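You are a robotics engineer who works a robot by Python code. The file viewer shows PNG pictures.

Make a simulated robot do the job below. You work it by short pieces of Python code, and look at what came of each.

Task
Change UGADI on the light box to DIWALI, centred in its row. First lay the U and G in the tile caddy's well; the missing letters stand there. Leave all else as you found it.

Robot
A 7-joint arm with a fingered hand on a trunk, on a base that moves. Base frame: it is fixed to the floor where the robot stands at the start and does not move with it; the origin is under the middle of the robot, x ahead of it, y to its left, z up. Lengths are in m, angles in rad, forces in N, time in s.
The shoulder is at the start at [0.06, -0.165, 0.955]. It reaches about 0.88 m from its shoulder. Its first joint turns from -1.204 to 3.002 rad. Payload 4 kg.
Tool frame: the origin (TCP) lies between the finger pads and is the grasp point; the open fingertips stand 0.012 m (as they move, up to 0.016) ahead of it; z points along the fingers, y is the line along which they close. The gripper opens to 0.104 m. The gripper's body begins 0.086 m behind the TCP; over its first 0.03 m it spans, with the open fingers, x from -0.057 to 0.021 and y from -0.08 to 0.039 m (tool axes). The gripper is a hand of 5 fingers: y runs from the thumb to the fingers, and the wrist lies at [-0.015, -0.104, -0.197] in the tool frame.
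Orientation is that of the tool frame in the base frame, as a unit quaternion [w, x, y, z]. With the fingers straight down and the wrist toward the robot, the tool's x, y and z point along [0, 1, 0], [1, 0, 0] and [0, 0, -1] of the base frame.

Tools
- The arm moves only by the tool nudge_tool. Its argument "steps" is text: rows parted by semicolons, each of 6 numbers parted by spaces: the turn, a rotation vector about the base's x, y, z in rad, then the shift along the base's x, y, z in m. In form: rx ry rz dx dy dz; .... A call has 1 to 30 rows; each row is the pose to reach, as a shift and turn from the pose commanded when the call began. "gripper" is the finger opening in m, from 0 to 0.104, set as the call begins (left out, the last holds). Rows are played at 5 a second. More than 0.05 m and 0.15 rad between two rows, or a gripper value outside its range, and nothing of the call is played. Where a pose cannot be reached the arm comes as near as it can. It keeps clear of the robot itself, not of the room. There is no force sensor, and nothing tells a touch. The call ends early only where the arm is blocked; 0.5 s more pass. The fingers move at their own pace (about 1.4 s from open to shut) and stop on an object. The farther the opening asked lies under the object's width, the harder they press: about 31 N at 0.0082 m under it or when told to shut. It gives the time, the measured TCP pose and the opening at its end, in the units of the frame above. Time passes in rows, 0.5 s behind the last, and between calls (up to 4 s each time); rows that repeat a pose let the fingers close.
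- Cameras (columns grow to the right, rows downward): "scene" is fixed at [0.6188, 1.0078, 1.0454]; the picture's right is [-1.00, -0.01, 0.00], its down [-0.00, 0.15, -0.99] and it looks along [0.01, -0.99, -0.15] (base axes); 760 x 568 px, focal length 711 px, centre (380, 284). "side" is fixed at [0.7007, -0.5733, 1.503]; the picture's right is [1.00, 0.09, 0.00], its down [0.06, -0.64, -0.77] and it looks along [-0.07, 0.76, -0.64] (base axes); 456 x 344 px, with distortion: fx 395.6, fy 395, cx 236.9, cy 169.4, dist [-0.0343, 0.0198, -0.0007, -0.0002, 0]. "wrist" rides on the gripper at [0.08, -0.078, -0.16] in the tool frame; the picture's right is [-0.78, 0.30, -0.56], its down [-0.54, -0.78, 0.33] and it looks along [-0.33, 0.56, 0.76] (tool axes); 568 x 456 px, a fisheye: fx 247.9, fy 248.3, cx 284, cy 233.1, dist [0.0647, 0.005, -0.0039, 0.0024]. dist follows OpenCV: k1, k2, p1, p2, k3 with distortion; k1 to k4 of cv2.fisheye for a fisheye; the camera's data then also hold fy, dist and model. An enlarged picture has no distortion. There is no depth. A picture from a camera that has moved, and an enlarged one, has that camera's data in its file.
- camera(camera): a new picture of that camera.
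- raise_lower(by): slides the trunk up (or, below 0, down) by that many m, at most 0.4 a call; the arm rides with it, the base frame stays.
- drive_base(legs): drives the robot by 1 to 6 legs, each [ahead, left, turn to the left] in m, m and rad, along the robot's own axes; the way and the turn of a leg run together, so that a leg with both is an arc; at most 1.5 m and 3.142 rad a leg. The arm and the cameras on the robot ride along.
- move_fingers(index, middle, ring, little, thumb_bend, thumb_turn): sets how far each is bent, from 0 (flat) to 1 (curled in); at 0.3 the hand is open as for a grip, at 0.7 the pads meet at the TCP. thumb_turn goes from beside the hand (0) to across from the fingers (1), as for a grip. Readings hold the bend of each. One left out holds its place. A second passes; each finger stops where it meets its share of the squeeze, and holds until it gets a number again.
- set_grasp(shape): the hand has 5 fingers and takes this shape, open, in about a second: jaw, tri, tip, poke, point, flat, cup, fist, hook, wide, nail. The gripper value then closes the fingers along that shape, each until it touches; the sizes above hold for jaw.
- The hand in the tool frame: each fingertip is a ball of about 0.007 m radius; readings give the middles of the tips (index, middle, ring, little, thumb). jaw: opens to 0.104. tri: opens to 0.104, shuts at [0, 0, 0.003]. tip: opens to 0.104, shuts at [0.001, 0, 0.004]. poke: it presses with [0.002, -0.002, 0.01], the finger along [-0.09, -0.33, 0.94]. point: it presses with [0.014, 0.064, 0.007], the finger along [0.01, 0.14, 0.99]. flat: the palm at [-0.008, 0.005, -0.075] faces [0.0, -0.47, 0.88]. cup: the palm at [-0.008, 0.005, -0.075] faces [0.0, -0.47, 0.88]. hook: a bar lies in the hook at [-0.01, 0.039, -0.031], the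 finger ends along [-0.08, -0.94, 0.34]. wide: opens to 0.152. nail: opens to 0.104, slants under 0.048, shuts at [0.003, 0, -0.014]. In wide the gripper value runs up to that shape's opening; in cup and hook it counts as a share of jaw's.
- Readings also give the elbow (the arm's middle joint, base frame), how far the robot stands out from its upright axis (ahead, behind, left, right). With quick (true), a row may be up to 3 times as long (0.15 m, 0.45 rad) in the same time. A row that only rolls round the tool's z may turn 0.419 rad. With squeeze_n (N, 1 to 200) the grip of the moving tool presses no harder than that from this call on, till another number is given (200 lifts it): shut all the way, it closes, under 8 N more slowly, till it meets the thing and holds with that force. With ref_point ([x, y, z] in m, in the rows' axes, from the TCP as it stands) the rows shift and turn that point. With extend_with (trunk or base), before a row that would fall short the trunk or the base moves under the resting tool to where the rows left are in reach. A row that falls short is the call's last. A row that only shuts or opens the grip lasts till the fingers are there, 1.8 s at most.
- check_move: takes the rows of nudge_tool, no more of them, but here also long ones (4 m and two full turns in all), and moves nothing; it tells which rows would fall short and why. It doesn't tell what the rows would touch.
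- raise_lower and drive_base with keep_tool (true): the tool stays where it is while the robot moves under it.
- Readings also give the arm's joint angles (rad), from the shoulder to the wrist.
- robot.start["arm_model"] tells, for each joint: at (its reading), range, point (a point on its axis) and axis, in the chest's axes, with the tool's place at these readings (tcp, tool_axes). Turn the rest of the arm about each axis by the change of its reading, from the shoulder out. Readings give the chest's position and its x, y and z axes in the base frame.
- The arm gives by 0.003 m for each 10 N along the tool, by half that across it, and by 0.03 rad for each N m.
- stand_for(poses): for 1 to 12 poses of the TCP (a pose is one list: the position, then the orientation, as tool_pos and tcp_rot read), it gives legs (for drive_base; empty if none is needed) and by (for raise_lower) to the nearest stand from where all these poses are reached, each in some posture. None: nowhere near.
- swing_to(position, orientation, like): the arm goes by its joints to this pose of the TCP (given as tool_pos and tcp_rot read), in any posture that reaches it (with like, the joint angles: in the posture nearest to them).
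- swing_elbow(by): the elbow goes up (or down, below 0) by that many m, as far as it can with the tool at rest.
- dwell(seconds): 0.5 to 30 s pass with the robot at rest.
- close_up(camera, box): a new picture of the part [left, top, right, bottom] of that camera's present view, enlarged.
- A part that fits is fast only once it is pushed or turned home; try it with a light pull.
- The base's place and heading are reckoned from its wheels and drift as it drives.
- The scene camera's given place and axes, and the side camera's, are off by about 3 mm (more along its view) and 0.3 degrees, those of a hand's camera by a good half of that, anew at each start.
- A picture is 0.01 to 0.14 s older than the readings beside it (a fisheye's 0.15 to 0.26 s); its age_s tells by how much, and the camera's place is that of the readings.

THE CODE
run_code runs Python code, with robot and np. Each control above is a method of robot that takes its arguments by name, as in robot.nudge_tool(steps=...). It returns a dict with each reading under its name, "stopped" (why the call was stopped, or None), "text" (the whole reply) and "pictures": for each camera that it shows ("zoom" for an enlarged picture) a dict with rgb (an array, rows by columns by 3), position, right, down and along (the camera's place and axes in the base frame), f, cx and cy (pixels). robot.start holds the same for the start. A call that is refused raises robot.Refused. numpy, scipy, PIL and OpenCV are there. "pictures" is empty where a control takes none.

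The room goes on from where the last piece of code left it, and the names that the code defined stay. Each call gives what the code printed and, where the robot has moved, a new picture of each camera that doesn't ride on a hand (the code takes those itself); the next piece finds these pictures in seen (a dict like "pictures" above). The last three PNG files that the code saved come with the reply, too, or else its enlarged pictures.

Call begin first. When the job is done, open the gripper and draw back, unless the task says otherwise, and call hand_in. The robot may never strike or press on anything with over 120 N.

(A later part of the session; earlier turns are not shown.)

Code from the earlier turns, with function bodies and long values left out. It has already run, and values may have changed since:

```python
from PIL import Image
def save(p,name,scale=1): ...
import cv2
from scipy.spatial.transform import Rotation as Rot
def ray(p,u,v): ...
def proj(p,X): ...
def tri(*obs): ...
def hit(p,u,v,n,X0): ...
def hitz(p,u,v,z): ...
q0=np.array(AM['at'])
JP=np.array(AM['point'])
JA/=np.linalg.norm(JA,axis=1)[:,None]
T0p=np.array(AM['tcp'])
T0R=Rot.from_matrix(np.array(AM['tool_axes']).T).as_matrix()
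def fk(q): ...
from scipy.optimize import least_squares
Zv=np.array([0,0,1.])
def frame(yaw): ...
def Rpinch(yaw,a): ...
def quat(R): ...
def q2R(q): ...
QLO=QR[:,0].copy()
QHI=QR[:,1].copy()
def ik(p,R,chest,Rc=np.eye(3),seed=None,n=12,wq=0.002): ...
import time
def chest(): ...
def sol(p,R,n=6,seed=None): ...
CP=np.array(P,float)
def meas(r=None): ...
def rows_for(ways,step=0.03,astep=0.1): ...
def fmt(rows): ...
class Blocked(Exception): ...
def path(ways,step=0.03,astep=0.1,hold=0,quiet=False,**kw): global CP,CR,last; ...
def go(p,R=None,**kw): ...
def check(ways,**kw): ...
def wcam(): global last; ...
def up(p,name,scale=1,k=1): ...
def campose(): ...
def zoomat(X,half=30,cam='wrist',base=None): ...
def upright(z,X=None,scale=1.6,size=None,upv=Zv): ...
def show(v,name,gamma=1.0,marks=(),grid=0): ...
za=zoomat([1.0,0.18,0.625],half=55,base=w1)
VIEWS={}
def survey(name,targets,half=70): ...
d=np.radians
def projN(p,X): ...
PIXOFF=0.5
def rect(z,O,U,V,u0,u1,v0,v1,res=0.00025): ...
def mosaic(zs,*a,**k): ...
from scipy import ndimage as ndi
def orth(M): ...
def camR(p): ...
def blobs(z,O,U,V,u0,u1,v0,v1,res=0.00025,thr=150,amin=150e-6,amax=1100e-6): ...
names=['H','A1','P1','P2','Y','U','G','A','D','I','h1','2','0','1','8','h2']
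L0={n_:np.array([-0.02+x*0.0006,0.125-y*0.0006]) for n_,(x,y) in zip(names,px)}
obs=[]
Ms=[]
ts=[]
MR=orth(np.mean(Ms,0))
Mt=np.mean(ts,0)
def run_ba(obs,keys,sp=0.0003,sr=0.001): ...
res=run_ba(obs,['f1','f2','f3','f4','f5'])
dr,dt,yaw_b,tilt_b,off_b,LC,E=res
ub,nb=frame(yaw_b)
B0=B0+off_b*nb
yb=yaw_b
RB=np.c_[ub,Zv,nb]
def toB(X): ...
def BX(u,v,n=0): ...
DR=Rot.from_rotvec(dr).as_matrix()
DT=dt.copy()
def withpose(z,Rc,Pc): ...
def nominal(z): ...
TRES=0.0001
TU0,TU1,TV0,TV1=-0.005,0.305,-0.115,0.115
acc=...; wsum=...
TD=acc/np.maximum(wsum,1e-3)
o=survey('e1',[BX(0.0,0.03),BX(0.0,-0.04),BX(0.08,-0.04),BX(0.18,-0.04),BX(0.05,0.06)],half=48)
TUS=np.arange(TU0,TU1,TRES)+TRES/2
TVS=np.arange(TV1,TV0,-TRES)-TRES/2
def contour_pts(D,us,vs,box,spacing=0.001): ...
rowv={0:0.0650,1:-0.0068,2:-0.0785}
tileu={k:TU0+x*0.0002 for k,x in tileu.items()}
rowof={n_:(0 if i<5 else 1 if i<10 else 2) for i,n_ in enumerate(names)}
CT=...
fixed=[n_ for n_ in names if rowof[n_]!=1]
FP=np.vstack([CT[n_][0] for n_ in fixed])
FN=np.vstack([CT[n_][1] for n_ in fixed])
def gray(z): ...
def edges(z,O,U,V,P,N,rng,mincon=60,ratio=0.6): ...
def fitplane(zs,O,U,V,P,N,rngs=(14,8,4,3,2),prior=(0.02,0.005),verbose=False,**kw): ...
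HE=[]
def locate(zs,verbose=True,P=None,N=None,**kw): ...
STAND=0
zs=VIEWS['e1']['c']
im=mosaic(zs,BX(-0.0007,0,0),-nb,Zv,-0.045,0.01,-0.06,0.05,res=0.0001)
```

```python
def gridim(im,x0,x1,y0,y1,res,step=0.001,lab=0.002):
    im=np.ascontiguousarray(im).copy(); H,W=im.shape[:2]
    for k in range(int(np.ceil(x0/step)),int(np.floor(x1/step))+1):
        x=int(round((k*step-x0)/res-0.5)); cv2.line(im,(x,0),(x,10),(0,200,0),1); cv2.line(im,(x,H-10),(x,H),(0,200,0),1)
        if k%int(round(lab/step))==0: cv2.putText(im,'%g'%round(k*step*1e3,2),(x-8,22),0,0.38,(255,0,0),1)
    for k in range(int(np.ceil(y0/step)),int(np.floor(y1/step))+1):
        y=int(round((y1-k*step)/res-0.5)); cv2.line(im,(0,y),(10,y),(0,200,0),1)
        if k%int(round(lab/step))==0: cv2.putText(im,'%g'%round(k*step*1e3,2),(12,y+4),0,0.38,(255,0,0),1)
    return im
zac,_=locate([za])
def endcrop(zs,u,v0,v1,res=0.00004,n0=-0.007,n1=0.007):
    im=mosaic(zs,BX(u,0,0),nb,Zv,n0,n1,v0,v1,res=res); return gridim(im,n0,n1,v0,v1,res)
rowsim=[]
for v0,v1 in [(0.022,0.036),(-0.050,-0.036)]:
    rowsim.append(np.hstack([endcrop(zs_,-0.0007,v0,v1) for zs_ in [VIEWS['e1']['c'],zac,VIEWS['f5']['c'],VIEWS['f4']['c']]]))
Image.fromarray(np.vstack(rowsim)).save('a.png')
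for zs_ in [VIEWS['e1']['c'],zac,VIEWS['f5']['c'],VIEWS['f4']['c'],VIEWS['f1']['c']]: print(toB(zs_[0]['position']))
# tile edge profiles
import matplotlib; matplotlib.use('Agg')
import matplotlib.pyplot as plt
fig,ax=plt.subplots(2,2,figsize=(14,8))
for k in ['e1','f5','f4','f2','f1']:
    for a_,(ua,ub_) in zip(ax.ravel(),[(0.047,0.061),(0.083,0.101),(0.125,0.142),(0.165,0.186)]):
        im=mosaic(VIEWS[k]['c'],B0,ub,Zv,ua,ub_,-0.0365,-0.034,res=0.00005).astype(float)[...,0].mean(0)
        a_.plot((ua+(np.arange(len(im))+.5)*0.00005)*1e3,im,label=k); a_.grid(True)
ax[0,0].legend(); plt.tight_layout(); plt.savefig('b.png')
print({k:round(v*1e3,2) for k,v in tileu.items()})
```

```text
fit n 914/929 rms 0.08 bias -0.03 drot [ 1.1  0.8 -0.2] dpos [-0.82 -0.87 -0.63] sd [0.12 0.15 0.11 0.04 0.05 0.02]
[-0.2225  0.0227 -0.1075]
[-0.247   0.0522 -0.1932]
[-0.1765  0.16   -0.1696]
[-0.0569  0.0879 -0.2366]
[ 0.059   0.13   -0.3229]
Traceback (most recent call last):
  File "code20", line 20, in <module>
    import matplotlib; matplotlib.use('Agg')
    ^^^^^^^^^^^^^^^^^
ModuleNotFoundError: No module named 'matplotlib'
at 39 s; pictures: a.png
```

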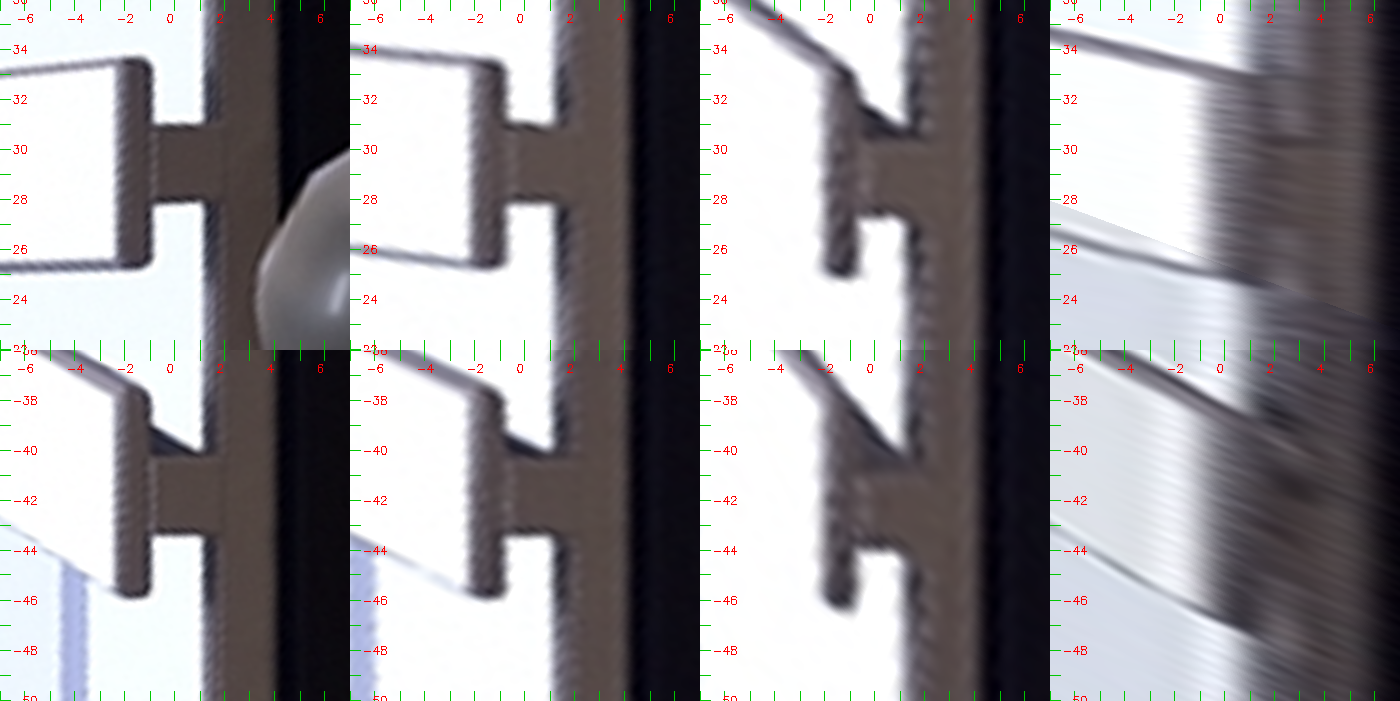

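```python
print({k:round(v*1e3,2) for k,v in tileu.items()})
def band(zs,uc,v0,v1,hw=0.003):
    res=0.00005
    zs=sorted(zs,key=lambda z:-z['f'])
    im=mosaic(zs,B0,ub,Zv,uc-hw,uc+hw,v0,v1,res=res).astype(float)[...,0].mean(0)
    us=uc-hw+(np.arange(len(im))+.5)*res
    hi=np.percentile(im,85); dk=np.clip(hi-im-0.25*(hi-im.min()),0,None)
    j=np.nonzero(hi-im>0.5*(hi-im.min()))[0]
    return (us*dk).sum()/dk.sum(),us[j[0]],us[j[-1]]
for nm,ue,v0,v1 in [('h1 L',tileu['h1']-0.017,-0.105,-0.095),('h1 R',tileu['h1']+0.017,-0.105,-0.095),('U L bot',tileu['U']-0.017,-0.0355,-0.033),('U R bot',tileu['U']+0.017,-0.0355,-0.033),('U L top',tileu['U']-0.017,0.0195,0.0225),('2 L',tileu['2']-0.017,-0.053,-0.049)]:
    A=[];b=[];ws=[]
    for k,zs_ in [('e1',VIEWS['e1']['c']),('f5',VIEWS['f5']['c']),('f4',VIEWS['f4']['c']),('f2',VIEWS['f2']['c']),('f1',VIEWS['f1']['c'])]:
        c=toB(zs_[0]['position']); sl=(ue-c[0])/(-c[2])
        m,l,r_=band(zs_,ue,v0,v1); A.append([1,-sl]);b.append(m); ws.append((round(sl,2),round((m-ue)*1e3,2),round((r_-l)*1e3,2)))
    x=np.linalg.lstsq(np.array(A),np.array(b),rcond=None)[0]; print(nm,'u,n mid',(x*1e3).round(2),ws)
rowsim=[]
for v0,v1 in [(0.022,0.036),(-0.050,-0.036)]:
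    rowsim.append(np.hstack([endcrop(zs_,-0.0012,v0,v1) for zs_ in [VIEWS['e1']['c'],zac,VIEWS['f5']['c'],VIEWS['f4']['c']]]))
Image.fromarray(np.vstack(rowsim)).save('a.png')
```

```text
{'H': 39.2, 'A1': 81.8, 'P1': 128.4, 'P2': 175.5, 'Y': 217.1, 'U': 70.7, 'G': 112.0, 'A': 153.9, 'D': 199.3, 'I': 242.5, 'h1': 25.1, '2': 80.2, '0': 123.6, '1': 159.8, '8': 197.2, 'h2': 261.3}
h1 L u,n mid [8.1  0.21] [(np.float64(2.14), np.float64(-0.54), np.float64(4.15)), (np.float64(1.09), np.float64(-0.06), np.float64(1.2)), (np.float64(0.27), np.float64(-0.12), np.float64(0.45)), (np.float64(0.26), np.float64(-0.07), np.float64(0.5)), (np.float64(-0.16), np.float64(0.01), np.float64(0.5))]
h1 R u,n mid [42.08  0.  ] [(np.float64(2.46), np.float64(-0.02), np.float64(2.75)), (np.float64(1.29), np.float64(-0.02), np.float64(1.45)), (np.float64(0.42), np.float64(-0.05), np.float64(0.55)), (np.float64(0.39), np.float64(-0.03), np.float64(0.5)), (np.float64(-0.05), np.float64(-0.0), np.float64(0.45))]
U L bot u,n mid [53.69 -0.04] [(np.float64(2.57), np.float64(0.11), np.float64(2.8)), (np.float64(1.36), np.float64(0.05), np.float64(1.55)), (np.float64(0.47), np.float64(-0.06), np.float64(0.65)), (np.float64(0.43), np.float64(-0.01), np.float64(0.65)), (np.float64(-0.02), np.float64(0.06), np.float64(0.45))]
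U R bot u,n mid [87.73 -0.  ] [(np.float64(2.88), np.float64(0.04), np.float64(3.05)), (np.float64(1.56), np.float64(0.03), np.float64(1.7)), (np.float64(0.61), np.float64(-0.03), np.float64(0.8)), (np.float64(0.56), np.float64(0.05), np.float64(0.75)), (np.float64(0.09), np.float64(0.05), np.float64(0.45))]
U L top u,n mid [53.62 -0.34] [(np.float64(2.57), np.float64(0.83), np.float64(2.75)), (np.float64(1.36), np.float64(0.35), np.float64(1.55)), (np.float64(0.47), np.float64(0.03), np.float64(0.6)), (np.float64(0.43), np.float64(0.05), np.float64(0.65)), (np.float64(-0.02), np.float64(-0.01), np.float64(0.5))]
2 L u,n mid [63.19 -0.  ] [(np.float64(2.66), np.float64(0.0), np.float64(2.8)), (np.float64(1.41), np.float64(-0.01), np.float64(1.55)), (np.float64(0.51), np.float64(-0.08), np.float64(0.6)), (np.float64(0.47), np.float64(-0.02), np.float64(0.65)), (np.float64(0.01), np.float64(0.04), np.float64(0.5))]
at 39 s; pictures: a.png
```

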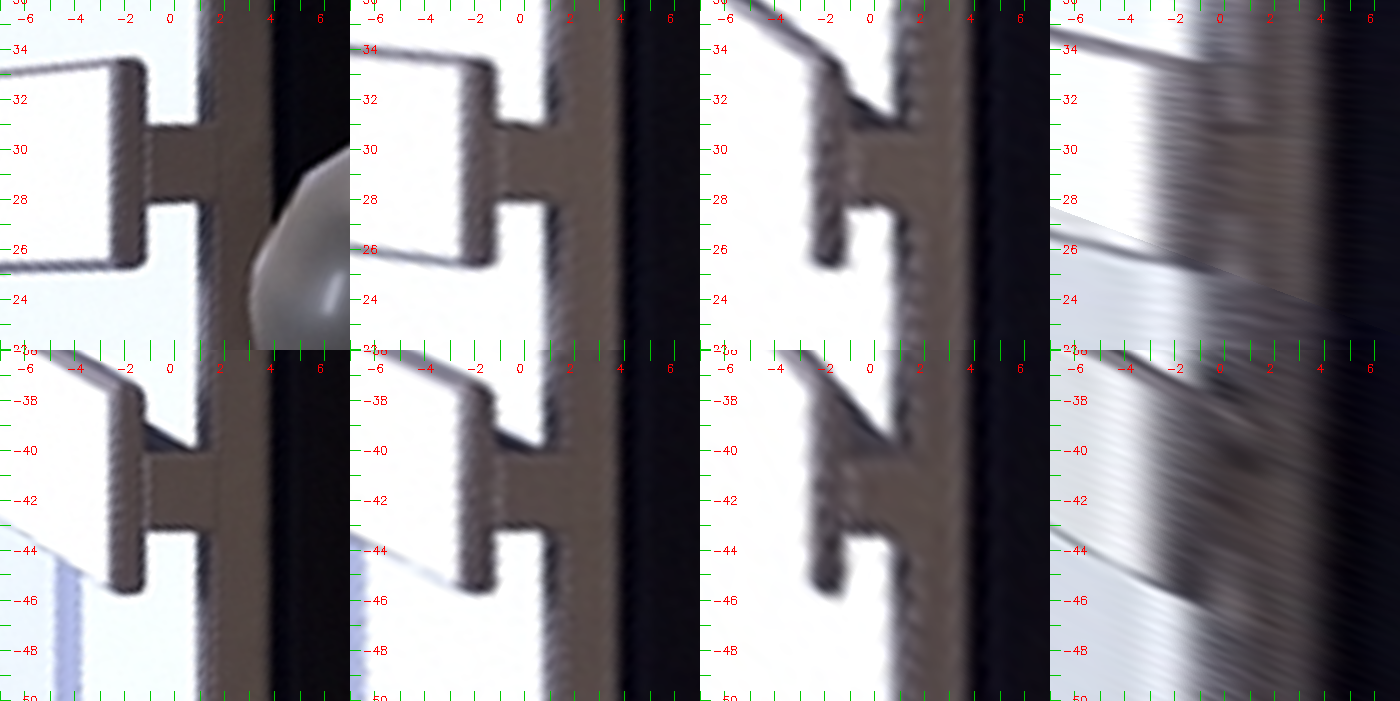

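```python
go(BX(-0.06,0.08,-0.10),Rpinch(yb+d(10),d(35)))
C0=np.array([0.845,0.07,0.536]); C1=np.array([0.915,-0.14,0.536])
def CXa(t,h=0.0,f=0): 
    uu=(C1-C0)/np.linalg.norm(C1-C0); return C0+(C1-C0)*t+Zv*h-f*np.cross(Zv,uu)
TB=[BX(0.07,0.03),BX(0.2,0.03),BX(0.07,-0.06),BX(0.22,-0.06)]
def survey2(name,tc,hc=55,tb=TB,hb=65):
    b=wcam(); b['tool']=meas()
    zb=[zoomat(X,half=hb,base=b) for X in tb]; zc=[zoomat(X,half=hc,base=b) for X in tc]
    c,info=locate(zb+zc); VIEWS[name]={'full':b,'z':zb+zc,'c':c,'cc':c[len(zb):]}; return VIEWS[name]
poses={'c1':([0.82,0.02,0.70],Rpinch(yb+d(45),d(50))),
       'c2':([0.86,-0.06,0.70],Rpinch(yb+d(45),d(60))),
       'c3':([0.84,0.06,0.68],Rpinch(yb+d(15),d(45)))}
for k,(p,R_) in poses.items():
    print(k,check([(p,R_)]).split('\n')[0])
    go(p,R_,hold=3)
    o=survey2(k,[CXa(t,0.02) for t in (0.1,0.3,0.5,0.7,0.9)]+[CXa(0.15,0,0.07),CXa(0.85,0,0.07)])
ims=[np.rot90(VIEWS[k]['full']['rgb']) for k in poses]
Image.fromarray(np.hstack(ims).astype(np.uint8)).save('a.png')
uc,nc=frame(d(18))
Image.fromarray(np.vstack([mosaic(VIEWS[k]['cc'],C0,uc,Zv,-0.02,0.25,-0.02,0.075,res=0.00025) for k in poses])).save('b.png')
Image.fromarray(np.vstack([mosaic(VIEWS[k]['cc'],C0,uc,nc,-0.04,0.26,-0.12,0.04,res=0.0004) for k in poses])).save('c.png')
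```

```text
at [0.8972 0.2192 0.7058] err mm [-1.9  2.4  0.8] rot [-0.001  0.003  0.001] gap 0.0274 q [0.33, 0.613, -0.593, 2.218, -0.267, -1.588, -0.11] chest z 0.9683
c1 every row is in reach
at [0.8202 0.0205 0.6998] err mm [ 0.2  0.5 -0.2] rot [ 0.    -0.     0.002] gap 0.0274 q [-0.838, 1.105, 0.759, 2.047, 1.445, -0.703, -1.215] chest z 0.9662
fit n 3045/3056 rms 0.10 bias 0.02 drot [-1.8  0.3 -0.2] dpos [-1.26 -0.65 -0.03] sd [0.15 0.42 0.17 0.04 0.01 0.02]
c2 every row is in reach
at [ 0.8586 -0.0605  0.698 ] err mm [-1.4 -0.5 -2. ] rot [ 0.001 -0.006  0.003] gap 0.0274 q [-0.656, 1.332, 0.602, 1.614, 1.881, -0.836, -1.497] chest z 0.9662
fit n 3366/3368 rms 0.14 bias -0.00 drot [-1.7  2.6  1. ] dpos [-1.74  0.25 -1.52] sd [0.11 0.21 0.13 0.02 0.01 0.01]
c3 every row is in reach
at [0.8392 0.0631 0.6804] err mm [-0.8  3.1  0.4] rot [ 0.001  0.003 -0.003] gap 0.0274 q [-0.398, 1.189, 0.106, 2.26, 0.26, -1.002, 0.098] chest z 0.9673
fit n 3066/3066 rms 0.07 bias 0.02 drot [-0.4  1.3  2.1] dpos [-1.05  1.1  -1.16] sd [0.04 0.17 0.1  0.02 0.01 0.01]
at 45 s; pictures: scene, side, a.png, b.png, c.png
```

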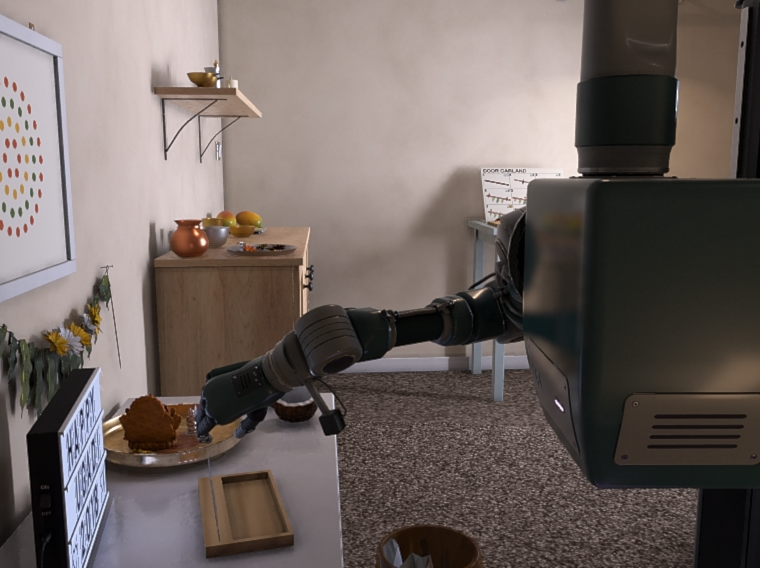

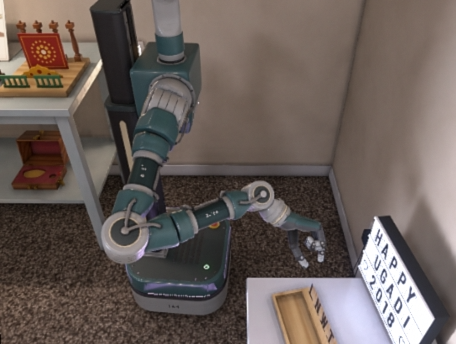

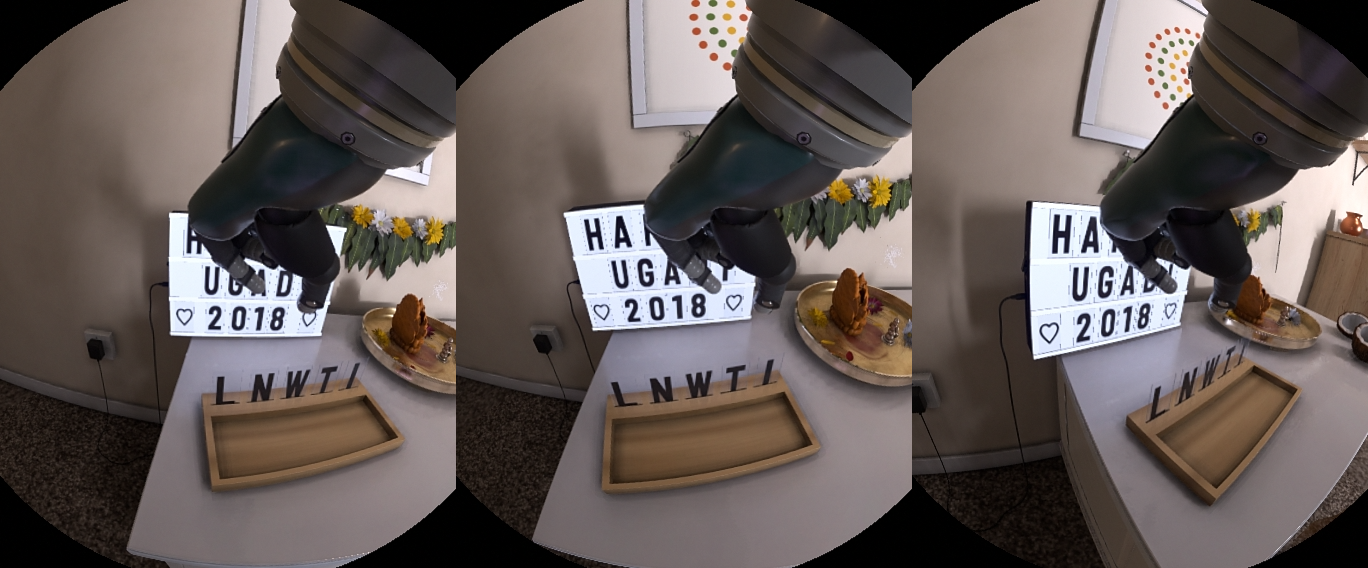

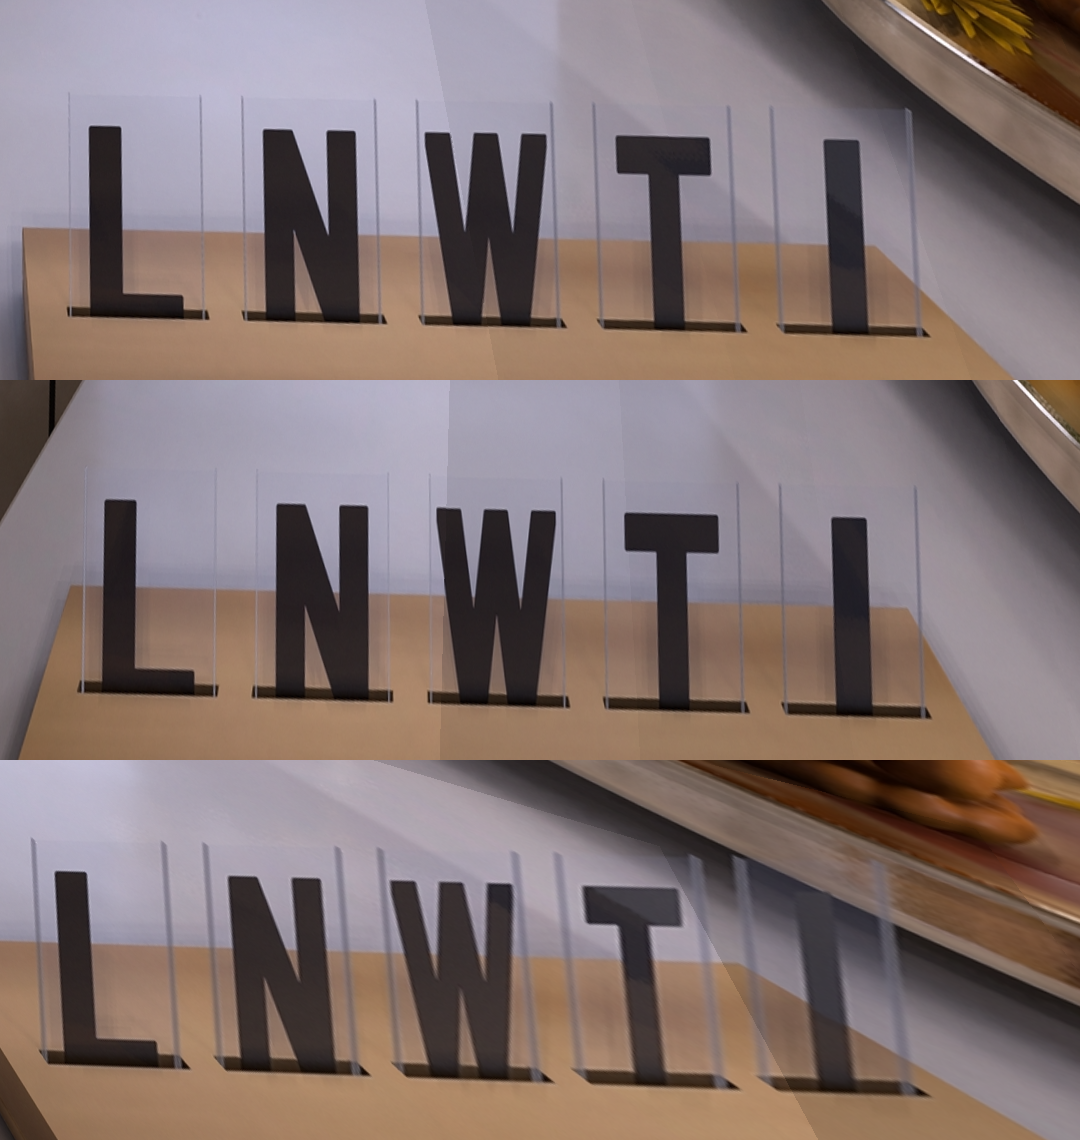

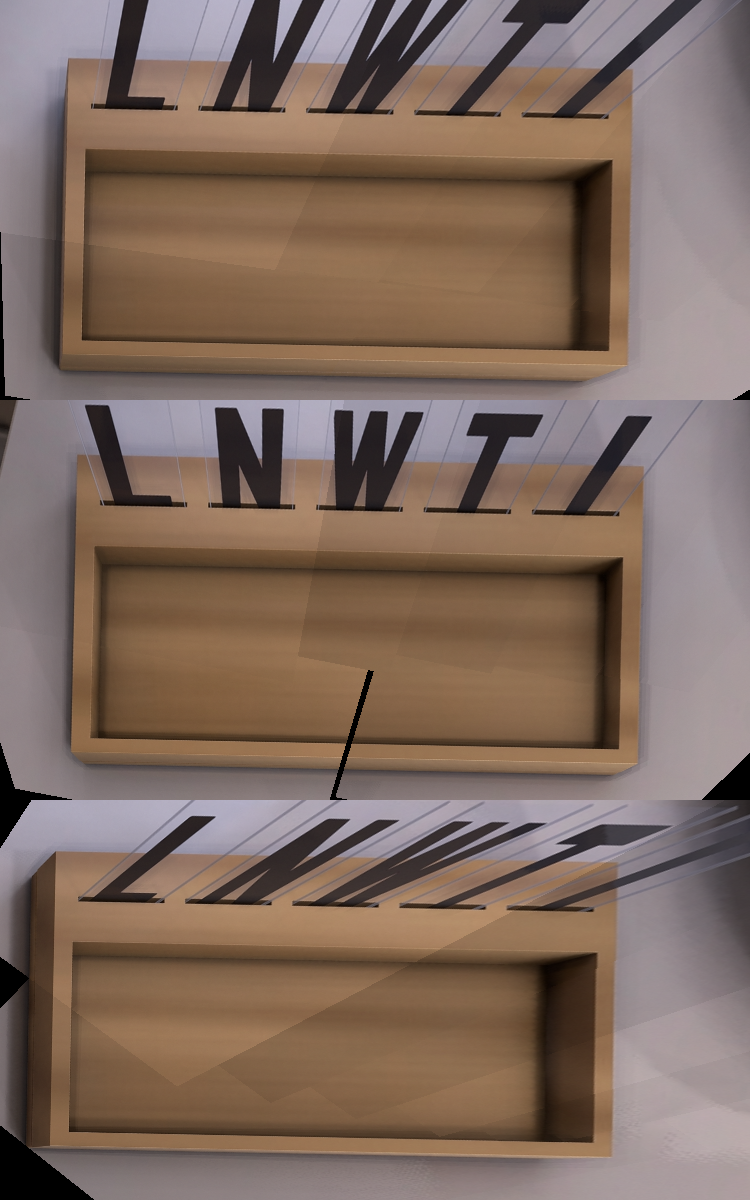

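```python
def tripts(lst):
    A=np.zeros((3,3));b=np.zeros(3);rs=[]
    for o,X in lst:
        dd=(X-o)/np.linalg.norm(X-o);M=np.eye(3)-np.outer(dd,dd);A+=M;b+=M@o;rs.append((o,M))
    X=np.linalg.solve(A,b); return X,np.array([np.linalg.norm(M@(X-o)) for o,M in rs])*1e3
cams=[VIEWS[k]['c'][0]['position'] for k in ['c1','c2','c3']]
def top(pts): return tripts([(o,C0+uc*(-0.04+x*0.0004)+nc*(0.04-(y%400)*0.0004)) for o,(x,y) in zip(cams,pts)])
W_=[top(p) for p in [[(86,150),(95,547),(73,942)],[(612,160),(623,558),(597,953)],[(609,350),(619,748),(594,1142)],[(82,339),(91,737),(69,1131)]]]
for x in W_: print(x)
print('floor',top([(579,182),(600,574),(545,963)]), top([(89,173),(103,565),(86,956)]))
e=(W_[1][0]-W_[0][0]+W_[2][0]-W_[3][0]); yc=np.arctan2(e[0],-e[1]); print(np.degrees(yc))
zc=np.mean([x[0][2] for x in W_]); 
K0=np.mean([x[0] for x in W_],0); uk,nk=frame(yc); print(K0, toB(K0))
def KX(u,v,n): return K0+u*uk+v*Zv+n*nk
def toK(X): return (np.asarray(X)-K0)@np.c_[uk,Zv,nk]
Image.fromarray(np.vstack([gridim(mosaic(VIEWS[k]['cc'],K0,uk,nk,-0.12,0.12,0.03,0.08,res=0.00015),-0.12,0.12,0.03,0.08,0.00015,0.005,0.01) for k in ['c1','c2','c3']])).save('a.png')
```

```text
(array([0.8317, 0.0703, 0.5264]), array([0.0529, 0.1929, 0.2146]))
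(array([ 0.8948, -0.1392,  0.5268]), array([0.2201, 0.3021, 0.1455]))
(array([ 0.8191, -0.1618,  0.5272]), array([0.0473, 0.1385, 0.0916]))
(array([0.756 , 0.0475, 0.5266]), array([0.1439, 0.1237, 0.0355]))
floor (array([ 0.8942, -0.1366,  0.5148]), array([0.7494, 0.4991, 0.7203])) (array([0.8249, 0.0651, 0.5272]), array([2.4022, 0.5544, 2.2399]))
16.76378753212141
[ 0.8254 -0.0458  0.5268] [ 0.1787 -0.0982 -0.232 ]
at 45 s; pictures: a.png
```

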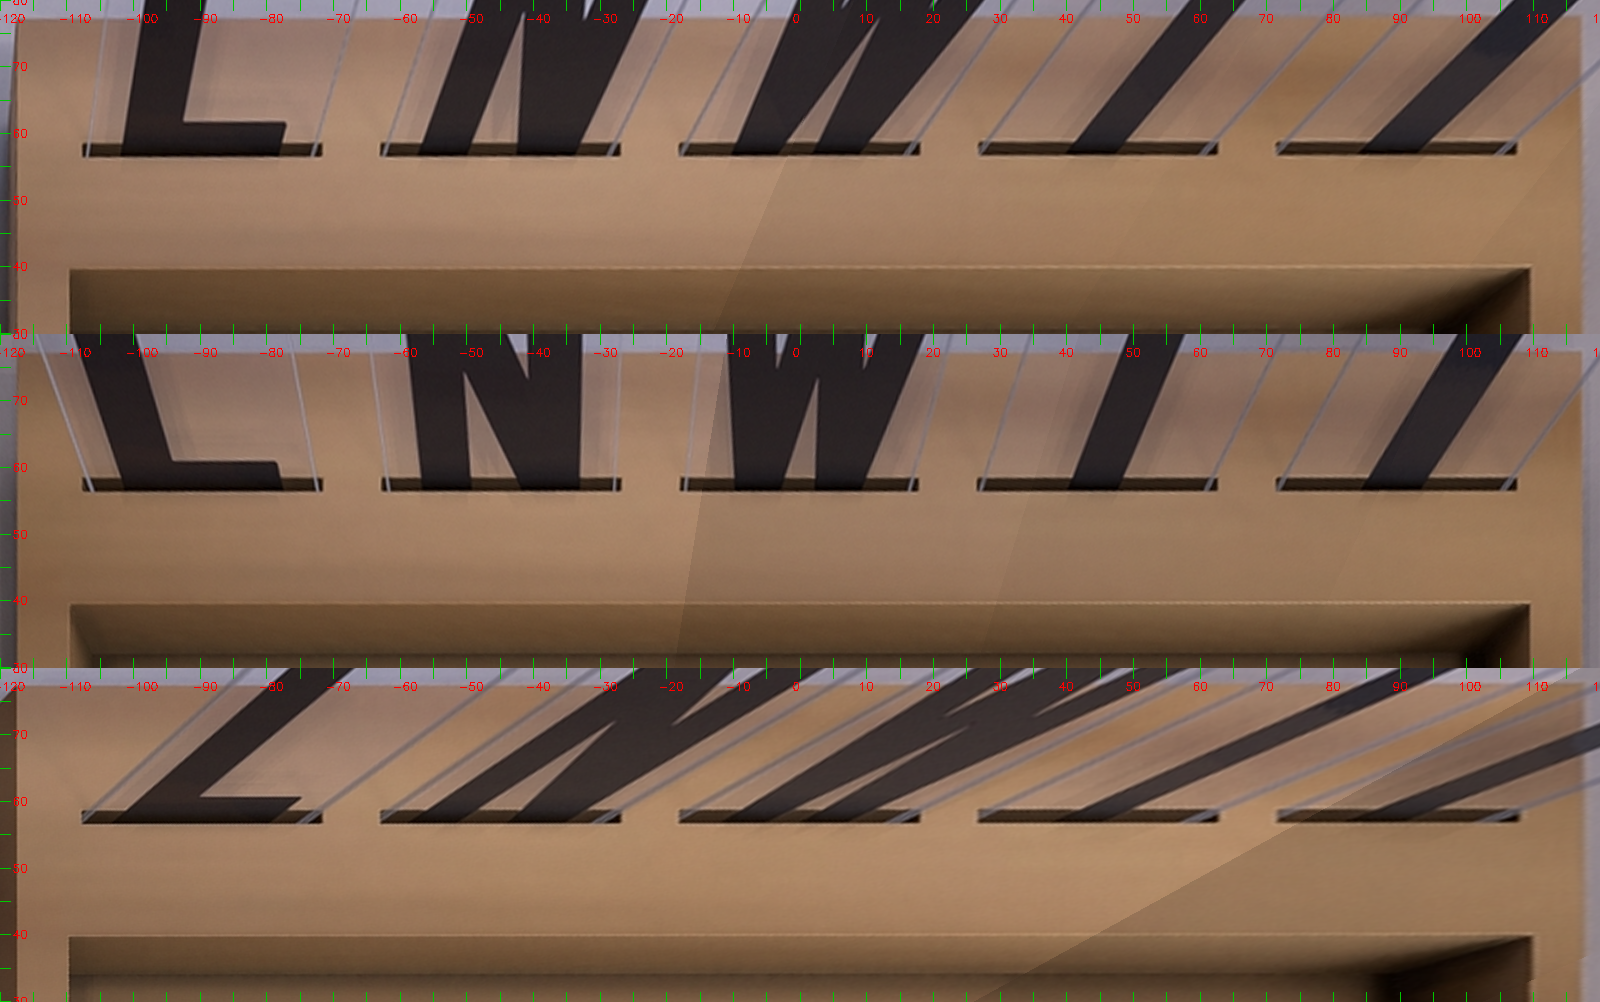

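```python
SN=0.0577; slotu={'L':-0.0897,'N':-0.04485,'W':0.0,'T':0.04485,'I2':0.0897}
Image.fromarray(np.vstack([gridim(mosaic(VIEWS[k]['cc'],KX(0,0,SN),uk,Zv,-0.12,0.12,-0.005,0.06,res=0.00015),-0.12,0.12,-0.005,0.06,0.00015,0.005,0.01) for k in ['c1','c2','c3']])).save('a.png')
for n_ in ['U','G','A','D','I','H']:
    P_,N_=CT[n_]; print(n_,((P_.min(0)-[tileu[n_],0])*1e3).round(2),((P_.max(0)-[tileu[n_],0])*1e3).round(2),len(P_))
```

```text
U [-11.97 -32.86] [11.82 19.04] 227
G [-12.5  -32.85] [12.57 19.05] 220
A [-13.74 -32.1 ] [13.73 18.52] 182
D [-13.15 -32.12] [13.09 18.36] 229
I [ -4.42 -32.07] [ 4.46 18.54] 121
H [-12.03  38.9 ] [11.85 89.54] 229
at 45 s; pictures: a.png
```

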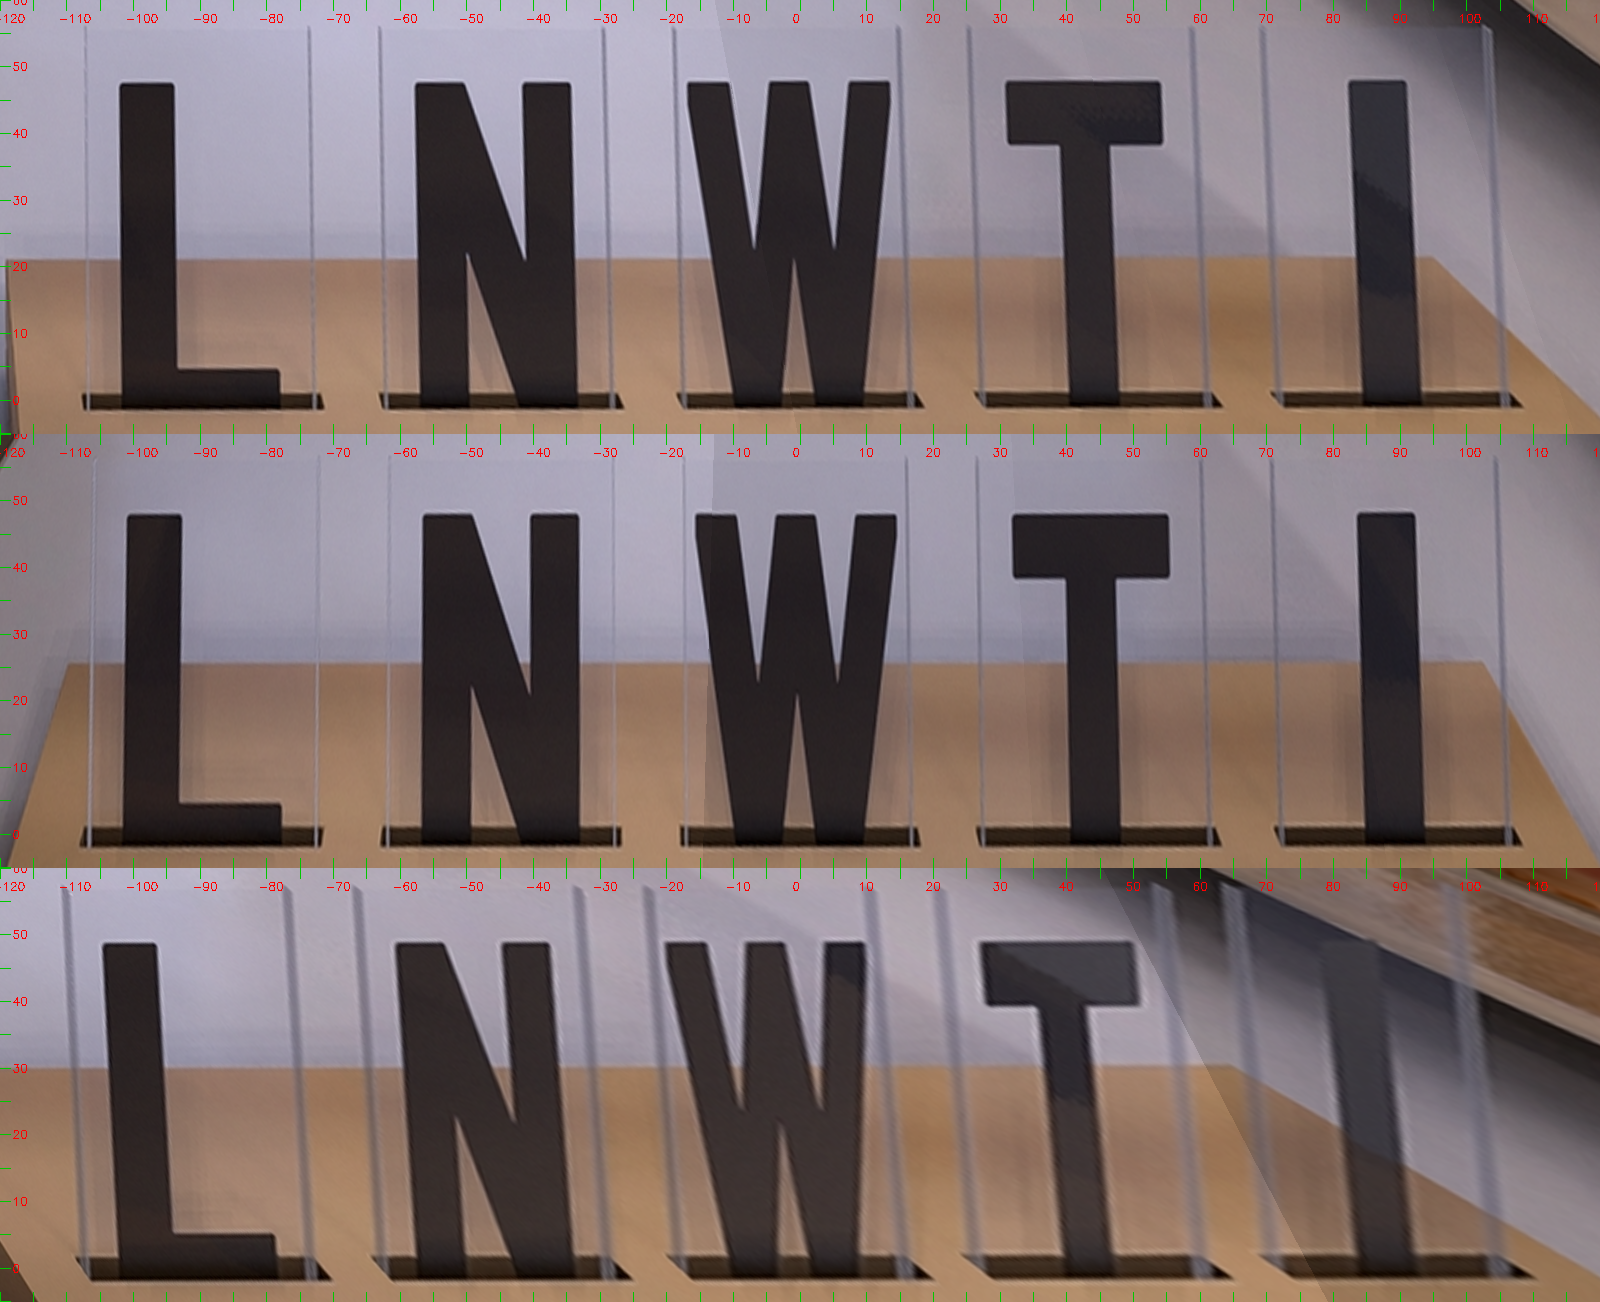

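```python
def handeye(verbose=True):
    stands=sorted(set(h[5] for h in HE))
    def f(x):
        out=[]
        for Rn,Pn,Rt,Pt,n_,st in HE:
            k=6+4*stands.index(st); Wm=Rot.from_rotvec([0,0,x[k]]).as_matrix(); 
            Rt2=Wm@Rt; Pt2=B0+Wm@(Pt-B0)+x[k+1:k+4]
            out.append(Rot.from_matrix(Rt2@(Rn@Rot.from_rotvec(x[:3]).as_matrix()).T).as_rotvec()/0.0015)
            # compare at the TCP, where the reading's noise sits
            tc=-MR.T@Mt
            out.append((Pt2+Rt2@(Rot.from_rotvec(x[:3]).as_matrix().T@(tc-x[3:6]))-(Pn+Rn@tc))/0.0005)
        return np.r_[np.concatenate(out),x[:3]/0.003,x[3:6]/0.002]
    r=least_squares(f,np.zeros(6+4*len(stands)),x_scale=1e-3)
    sdv=np.sqrt(np.diag(np.linalg.inv(r.jac.T@r.jac)))
    if verbose:
        print('x',(r.x*1e3).round(2),'\nsd',(sdv*1e3).round(2)); F=r.fun[:-6].reshape(-1,6); print('resid rms',(F.std(0)*[1.5,1.5,1.5,.5,.5,.5]).round(2),len(HE))
    return r.x
print((dr*1e3).round(2),(dt*1e3).round(2)); hx=handeye()
go([0.88,0.06,0.72],Rpinch(yb+d(40),d(40)))
last=robot.set_grasp(shape='point'); last=robot.dwell(seconds=1.5); print(last['bend'],last['fingertips'])
Rpush=Rpinch(yb+d(42),d(42))
tipT=np.array(last['fingertips'][0])
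print(check([(BX(0.09,-0.01,-0.035)-Rpush@tipT,Rpush)]))
go(BX(0.09,-0.01,-0.035)-Rpush@tipT,Rpush,hold=3)
b=wcam(); up(b,'a.png',1.6)
```

```text
[ 1.57 -2.09  1.29] [ 0.08 -1.25  2.05]
x [ 1.84 -1.13  1.56  1.21 -0.58  1.88  0.55 -0.41 -0.29  1.1 ] 
sd [1.22 0.56 0.5  0.61 0.6  0.4  1.26 0.46 0.42 0.61]
resid rms [0.89 1.14 0.82 0.49 0.64 0.44] 10
at [0.8802 0.0605 0.7198] err mm [ 0.2  0.5 -0.2] rot [ 0.005  0.003 -0.002] gap 0.0274 q [-0.799, 1.356, 0.546, 2.122, 0.717, -0.49, -0.412] chest z 0.9672
[0.29, 1.0, 1.0, 1.0, 0.98, 0.87] [[0.0137, 0.0621, -0.0003], [-0.0109, -0.0067, -0.0578], [-0.025, -0.0101, -0.0613], [-0.037, -0.01, -0.0669], [0.0182, 0.0307, -0.0271]]
every row is in reach
fingertips at the last pose, as now bent (base frame): [[0.997, 0.086, 0.615], [0.936, 0.044, 0.671], [0.939, 0.038, 0.685], [0.943, 0.035, 0.697], [0.96, 0.073, 0.63]]
at [0.9687 0.0291 0.6219] err mm [-0.4 -0.3 -3.1] rot [-0.001 -0.004 -0.003] gap 0.0961 q [-1.155, 2.039, 0.297, 1.634, -1.031, -0.351, 1.824] chest z 0.9669
at 52 s; pictures: scene, side, a.png
```

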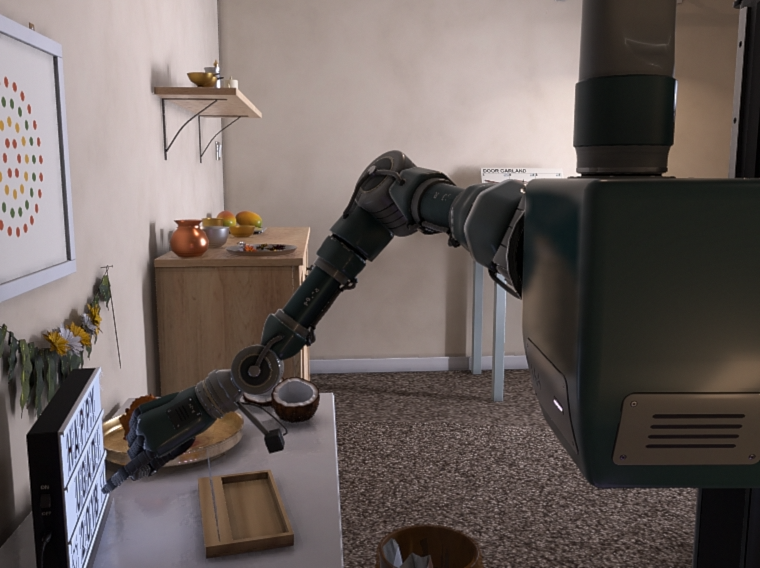

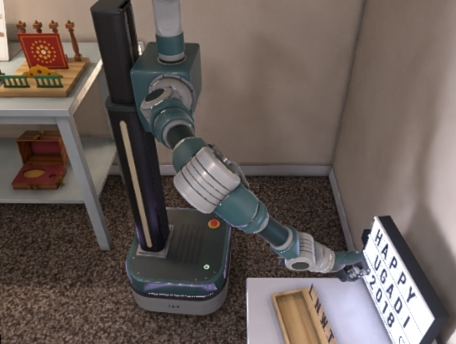

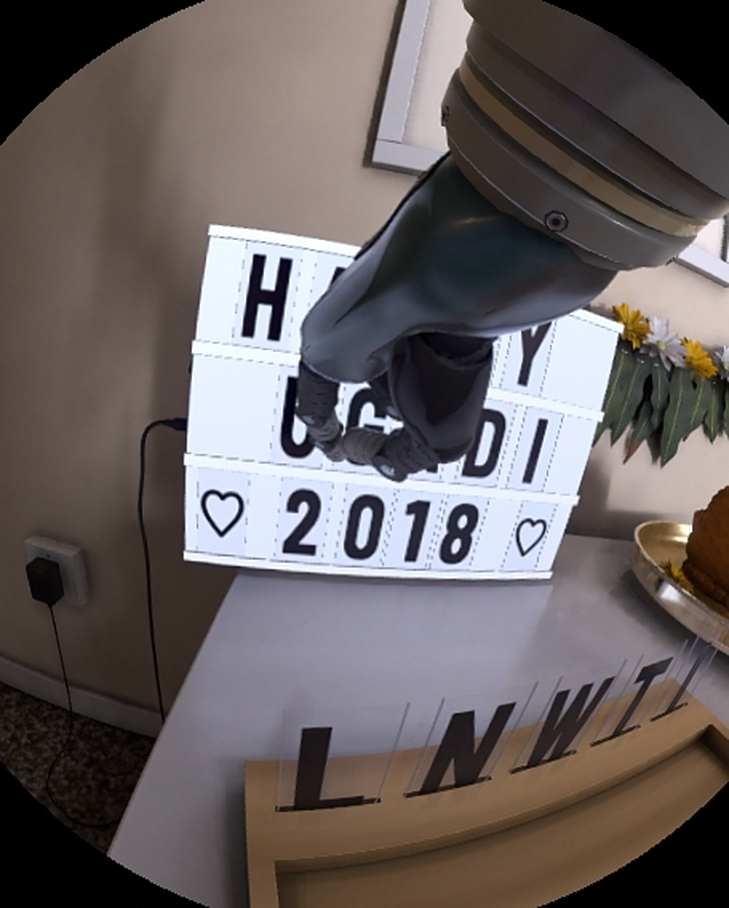

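```python
go(CP-0.025*nb+0.02*Zv)
last=robot.set_grasp(shape='tip'); 
last=robot.swing_elbow(by=-0.2); print(last['text'])
last=robot.dwell(seconds=1.0); print(last['fingertips'])
DR=Rot.from_rotvec(hx[:3]).as_matrix(); DT=hx[3:6].copy()
```

```text
at [0.9454 0.022  0.6444] err mm [ 0.6 -1.6 -0.6] rot [-0.001 -0.001 -0.001] gap 0.0961 q [-0.979, 1.96, 0.175, 1.726, -1.009, -0.309, 1.742] chest z 0.9699
t: 55.5
tool_pos: [0.9454, 0.0221, 0.644]
tcp_rot: [0.389, 0.273, 0.872, -0.122]
finger_gap: 0.0912
shape: tip
bend: [0.31, 0.93, 0.95, 0.96, 0.35, 0.97]
fingertips: [[0.0006, 0.0583, 0.0015], [-0.0075, -0.0039, -0.0466], [-0.0249, -0.0079, -0.0549], [-0.0355, -0.0076, -0.0624], [-0.0001, -0.0583, 0.0012]]
joint angles: [-1.079, 1.819, 0.414, 1.735, -0.7, -0.182, 1.302]
elbow: [0.5306, -0.048, 0.9905]
out of reach, approached as far as the arm can: row 1
trunk travel left (down, up): [-0.463, 0.447]
robot x, y, heading: [0.379, 0.443, 0.006]
stands out: [0.609, 0.24, 0.24, 0.564]
chest position: [0.3811, 0.44, 0.9636]
chest axes: [[1.0, 0.0063, -0.0017], [-0.0063, 1.0, 0.0039], [0.0018, -0.0039, 1.0]]
[[0.0006, 0.0583, 0.0015], [-0.0075, -0.0039, -0.0466], [-0.0249, -0.0079, -0.0549], [-0.0355, -0.0076, -0.0624], [-0.0001, -0.0583, 0.0012]]
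at 57 s; pictures: scene, side
```

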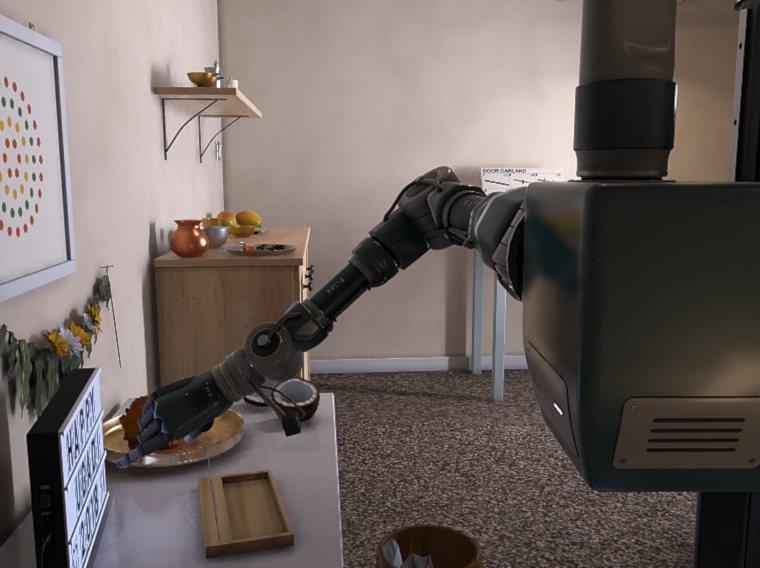

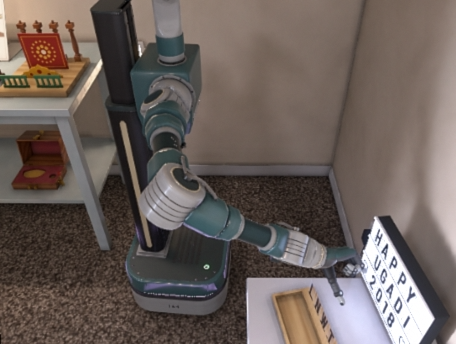

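```python
def skew(a): return np.array([[0,-a[2],a[1]],[a[2],0,-a[0]],[-a[1],a[0],0]])
KS=[skew(a) for a in JA]; KS2=[k@k for k in KS]; I3=np.eye(3)
def fk(q):
    R=I3;t=np.zeros(3);pts=np.empty((7,3));axs=np.empty((7,3)); dq=q-q0; s=np.sin(dq);c=1-np.cos(dq)
    for i in range(7):
        pts[i]=R@JP[i]+t;axs[i]=R@JA[i]
        Ri=I3+s[i]*KS[i]+c[i]*KS2[i]; t=R@(JP[i]-Ri@JP[i])+t;R=R@Ri
    return R@T0p+t,R@T0R,pts,axs
def logR(M):
    c=np.clip((np.trace(M)-1)/2,-1,1); a=np.arccos(c); v=np.array([M[2,1]-M[1,2],M[0,2]-M[2,0],M[1,0]-M[0,1]]); s=np.linalg.norm(v)
    return v/s*a if s>1e-9 else v*0.5
def jac(q):
    p,R,pts,axs=fk(q); return p,R,np.vstack([np.cross(axs,p-pts).T,0.3*axs.T]),pts
def ik1(pl,Rl,q,it=40):
    q=q.copy()
    for _ in range(it):
        p,R,J,pts=jac(q); e=np.r_[pl-p,0.3*logR(Rl@R.T)]
        if np.linalg.norm(e)<1e-4: return q
        dq=J.T@np.linalg.solve(J@J.T+2e-4*np.eye(6),e); m=np.abs(dq).max()
        q=np.clip(q+dq*min(1,0.5/m),QLO,QHI)
    return None
def score(q,chest_,Rc):
    p,R,J,pts=jac(q); el=Rc@pts[3]+chest_
    m=np.min(np.minimum(q-QLO,QHI-q)); s=min(m,abs(q[5])*0.9,abs(q[1]-1.57)*1.2,q[3]-0.35)
    if el[0]>0.58 and el[1]<0.22: s=min(s,(el[2]-0.60)*8)
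    return s
def best(p,R,chest_,Rc,n=14,all_=False):
    rng=np.random.default_rng(1); pl=Rc.T@(p-chest_);Rl=Rc.T@R; out=[]
    for k in range(n):
        s=np.array([rng.uniform(-.5,1.5),rng.uniform(0,1.3),rng.uniform(-1.5,1),rng.uniform(.8,2),rng.uniform(-2,2),rng.choice([-1,1])*1.0,rng.uniform(-2,2)])
        q=ik1(pl,Rl,s)
        if q is not None: out.append((score(q,chest_,Rc),q))
    out.sort(key=lambda o:-o[0])
    return out if all_ else (out[0] if out else (-1,None))
def Rtile(U,V,a):
    N=np.cross(V,U); z=np.cos(a)*U-np.sin(a)*V; return np.c_[np.cross(N,z),N,z]
assert np.allclose(Rtile(ub,Zv,0.4),Rpinch(yb,0.4))
tipT=np.array([0.0006,0.0583,0.0015])
s45=d(45); Rlay=Rtile(np.cos(s45)*nk-np.sin(s45)*Zv,-uk,d(28))
def pushpose(u,yw,a=42): Rr=Rpinch(yb+d(yw),d(a)); return BX(u,-0.01,-0.007)-Rr@tipT,Rr
PS={'Lpinch':(BX(-0.015,0.0,0),Rpinch(yb,d(28))),'Lout':(BX(-0.06,0.0,0),Rpinch(yb,d(28))),
    'lay':(KX(0,0.015,-0.015),Rlay),'slotWl':(KX(-0.012,0.03,SN),Rpinch(yc,d(28))),
    'slotLr':(KX(-0.078,0.04,SN),Rpinch(yc,d(125))),'slotIr':(KX(0.102,0.04,SN),Rpinch(yc,d(125))),
    'Rpinch':(BX(0.31,0.01,0),Rpinch(yb,d(125))),'Rout':(BX(0.345,0.01,0),Rpinch(yb,d(125))),
    'push0':pushpose(0.02,35),'push3':pushpose(0.31,35)}
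t=time.time(); print(list(PS))
for bx,by,hd in [(0.38,0.15,0),(0.38,0.22,0),(0.38,0.3,0),(0.39,0.17,6)]:
    for h in [0.8,0.95]:
        Rc=Rot.from_rotvec([0,0,d(hd)]).as_matrix()
        print((bx,by,hd,h),[round(float(best(p,R_,np.array([bx,by,h]),Rc,n=10)[0]),2) for p,R_ in PS.values()])
print(time.time()-t)
```

```text
['Lpinch', 'Lout', 'lay', 'slotWl', 'slotLr', 'slotIr', 'Rpinch', 'Rout', 'push0', 'push3']
(0.38, 0.15, 0, 0.8) [0.14, 0.14, 0.23, 0.35, 0.46, 0.64, 0.45, 0.22, 0.51, 0.65]
(0.38, 0.15, 0, 0.95) [0.26, 0.12, 0.45, 0.51, 0.68, 0.79, 0.23, -1.0, 0.67, 0.71]
(0.38, 0.22, 0, 0.8) [0.11, 0.1, 0.21, 0.28, 0.54, 0.54, 0.06, -1.0, 0.43, 0.82]
(0.38, 0.22, 0, 0.95) [0.37, 0.27, 0.44, 0.6, 0.76, 0.68, -1.0, -1.0, 0.6, 0.73]
(0.38, 0.3, 0, 0.8) [0.13, 0.17, 0.26, 0.27, 0.69, 0.42, -1.0, -1.0, 0.4, 0.8]
(0.38, 0.3, 0, 0.95) [0.41, 0.36, 0.46, 0.58, 0.84, 0.45, -1.0, -1.0, 0.57, 0.68]
(0.39, 0.17, 6, 0.8) [0.06, 0.05, 0.13, 0.24, 0.39, 0.61, 0.56, 0.35, 0.38, 0.52]
(0.39, 0.17, 6, 0.95) [0.29, 0.25, 0.36, 0.56, 0.62, 0.77, 0.37, 0.07, 0.55, 0.71]
6.555229425430298
at 57 s; pictures: none, as the robot has not moved
```

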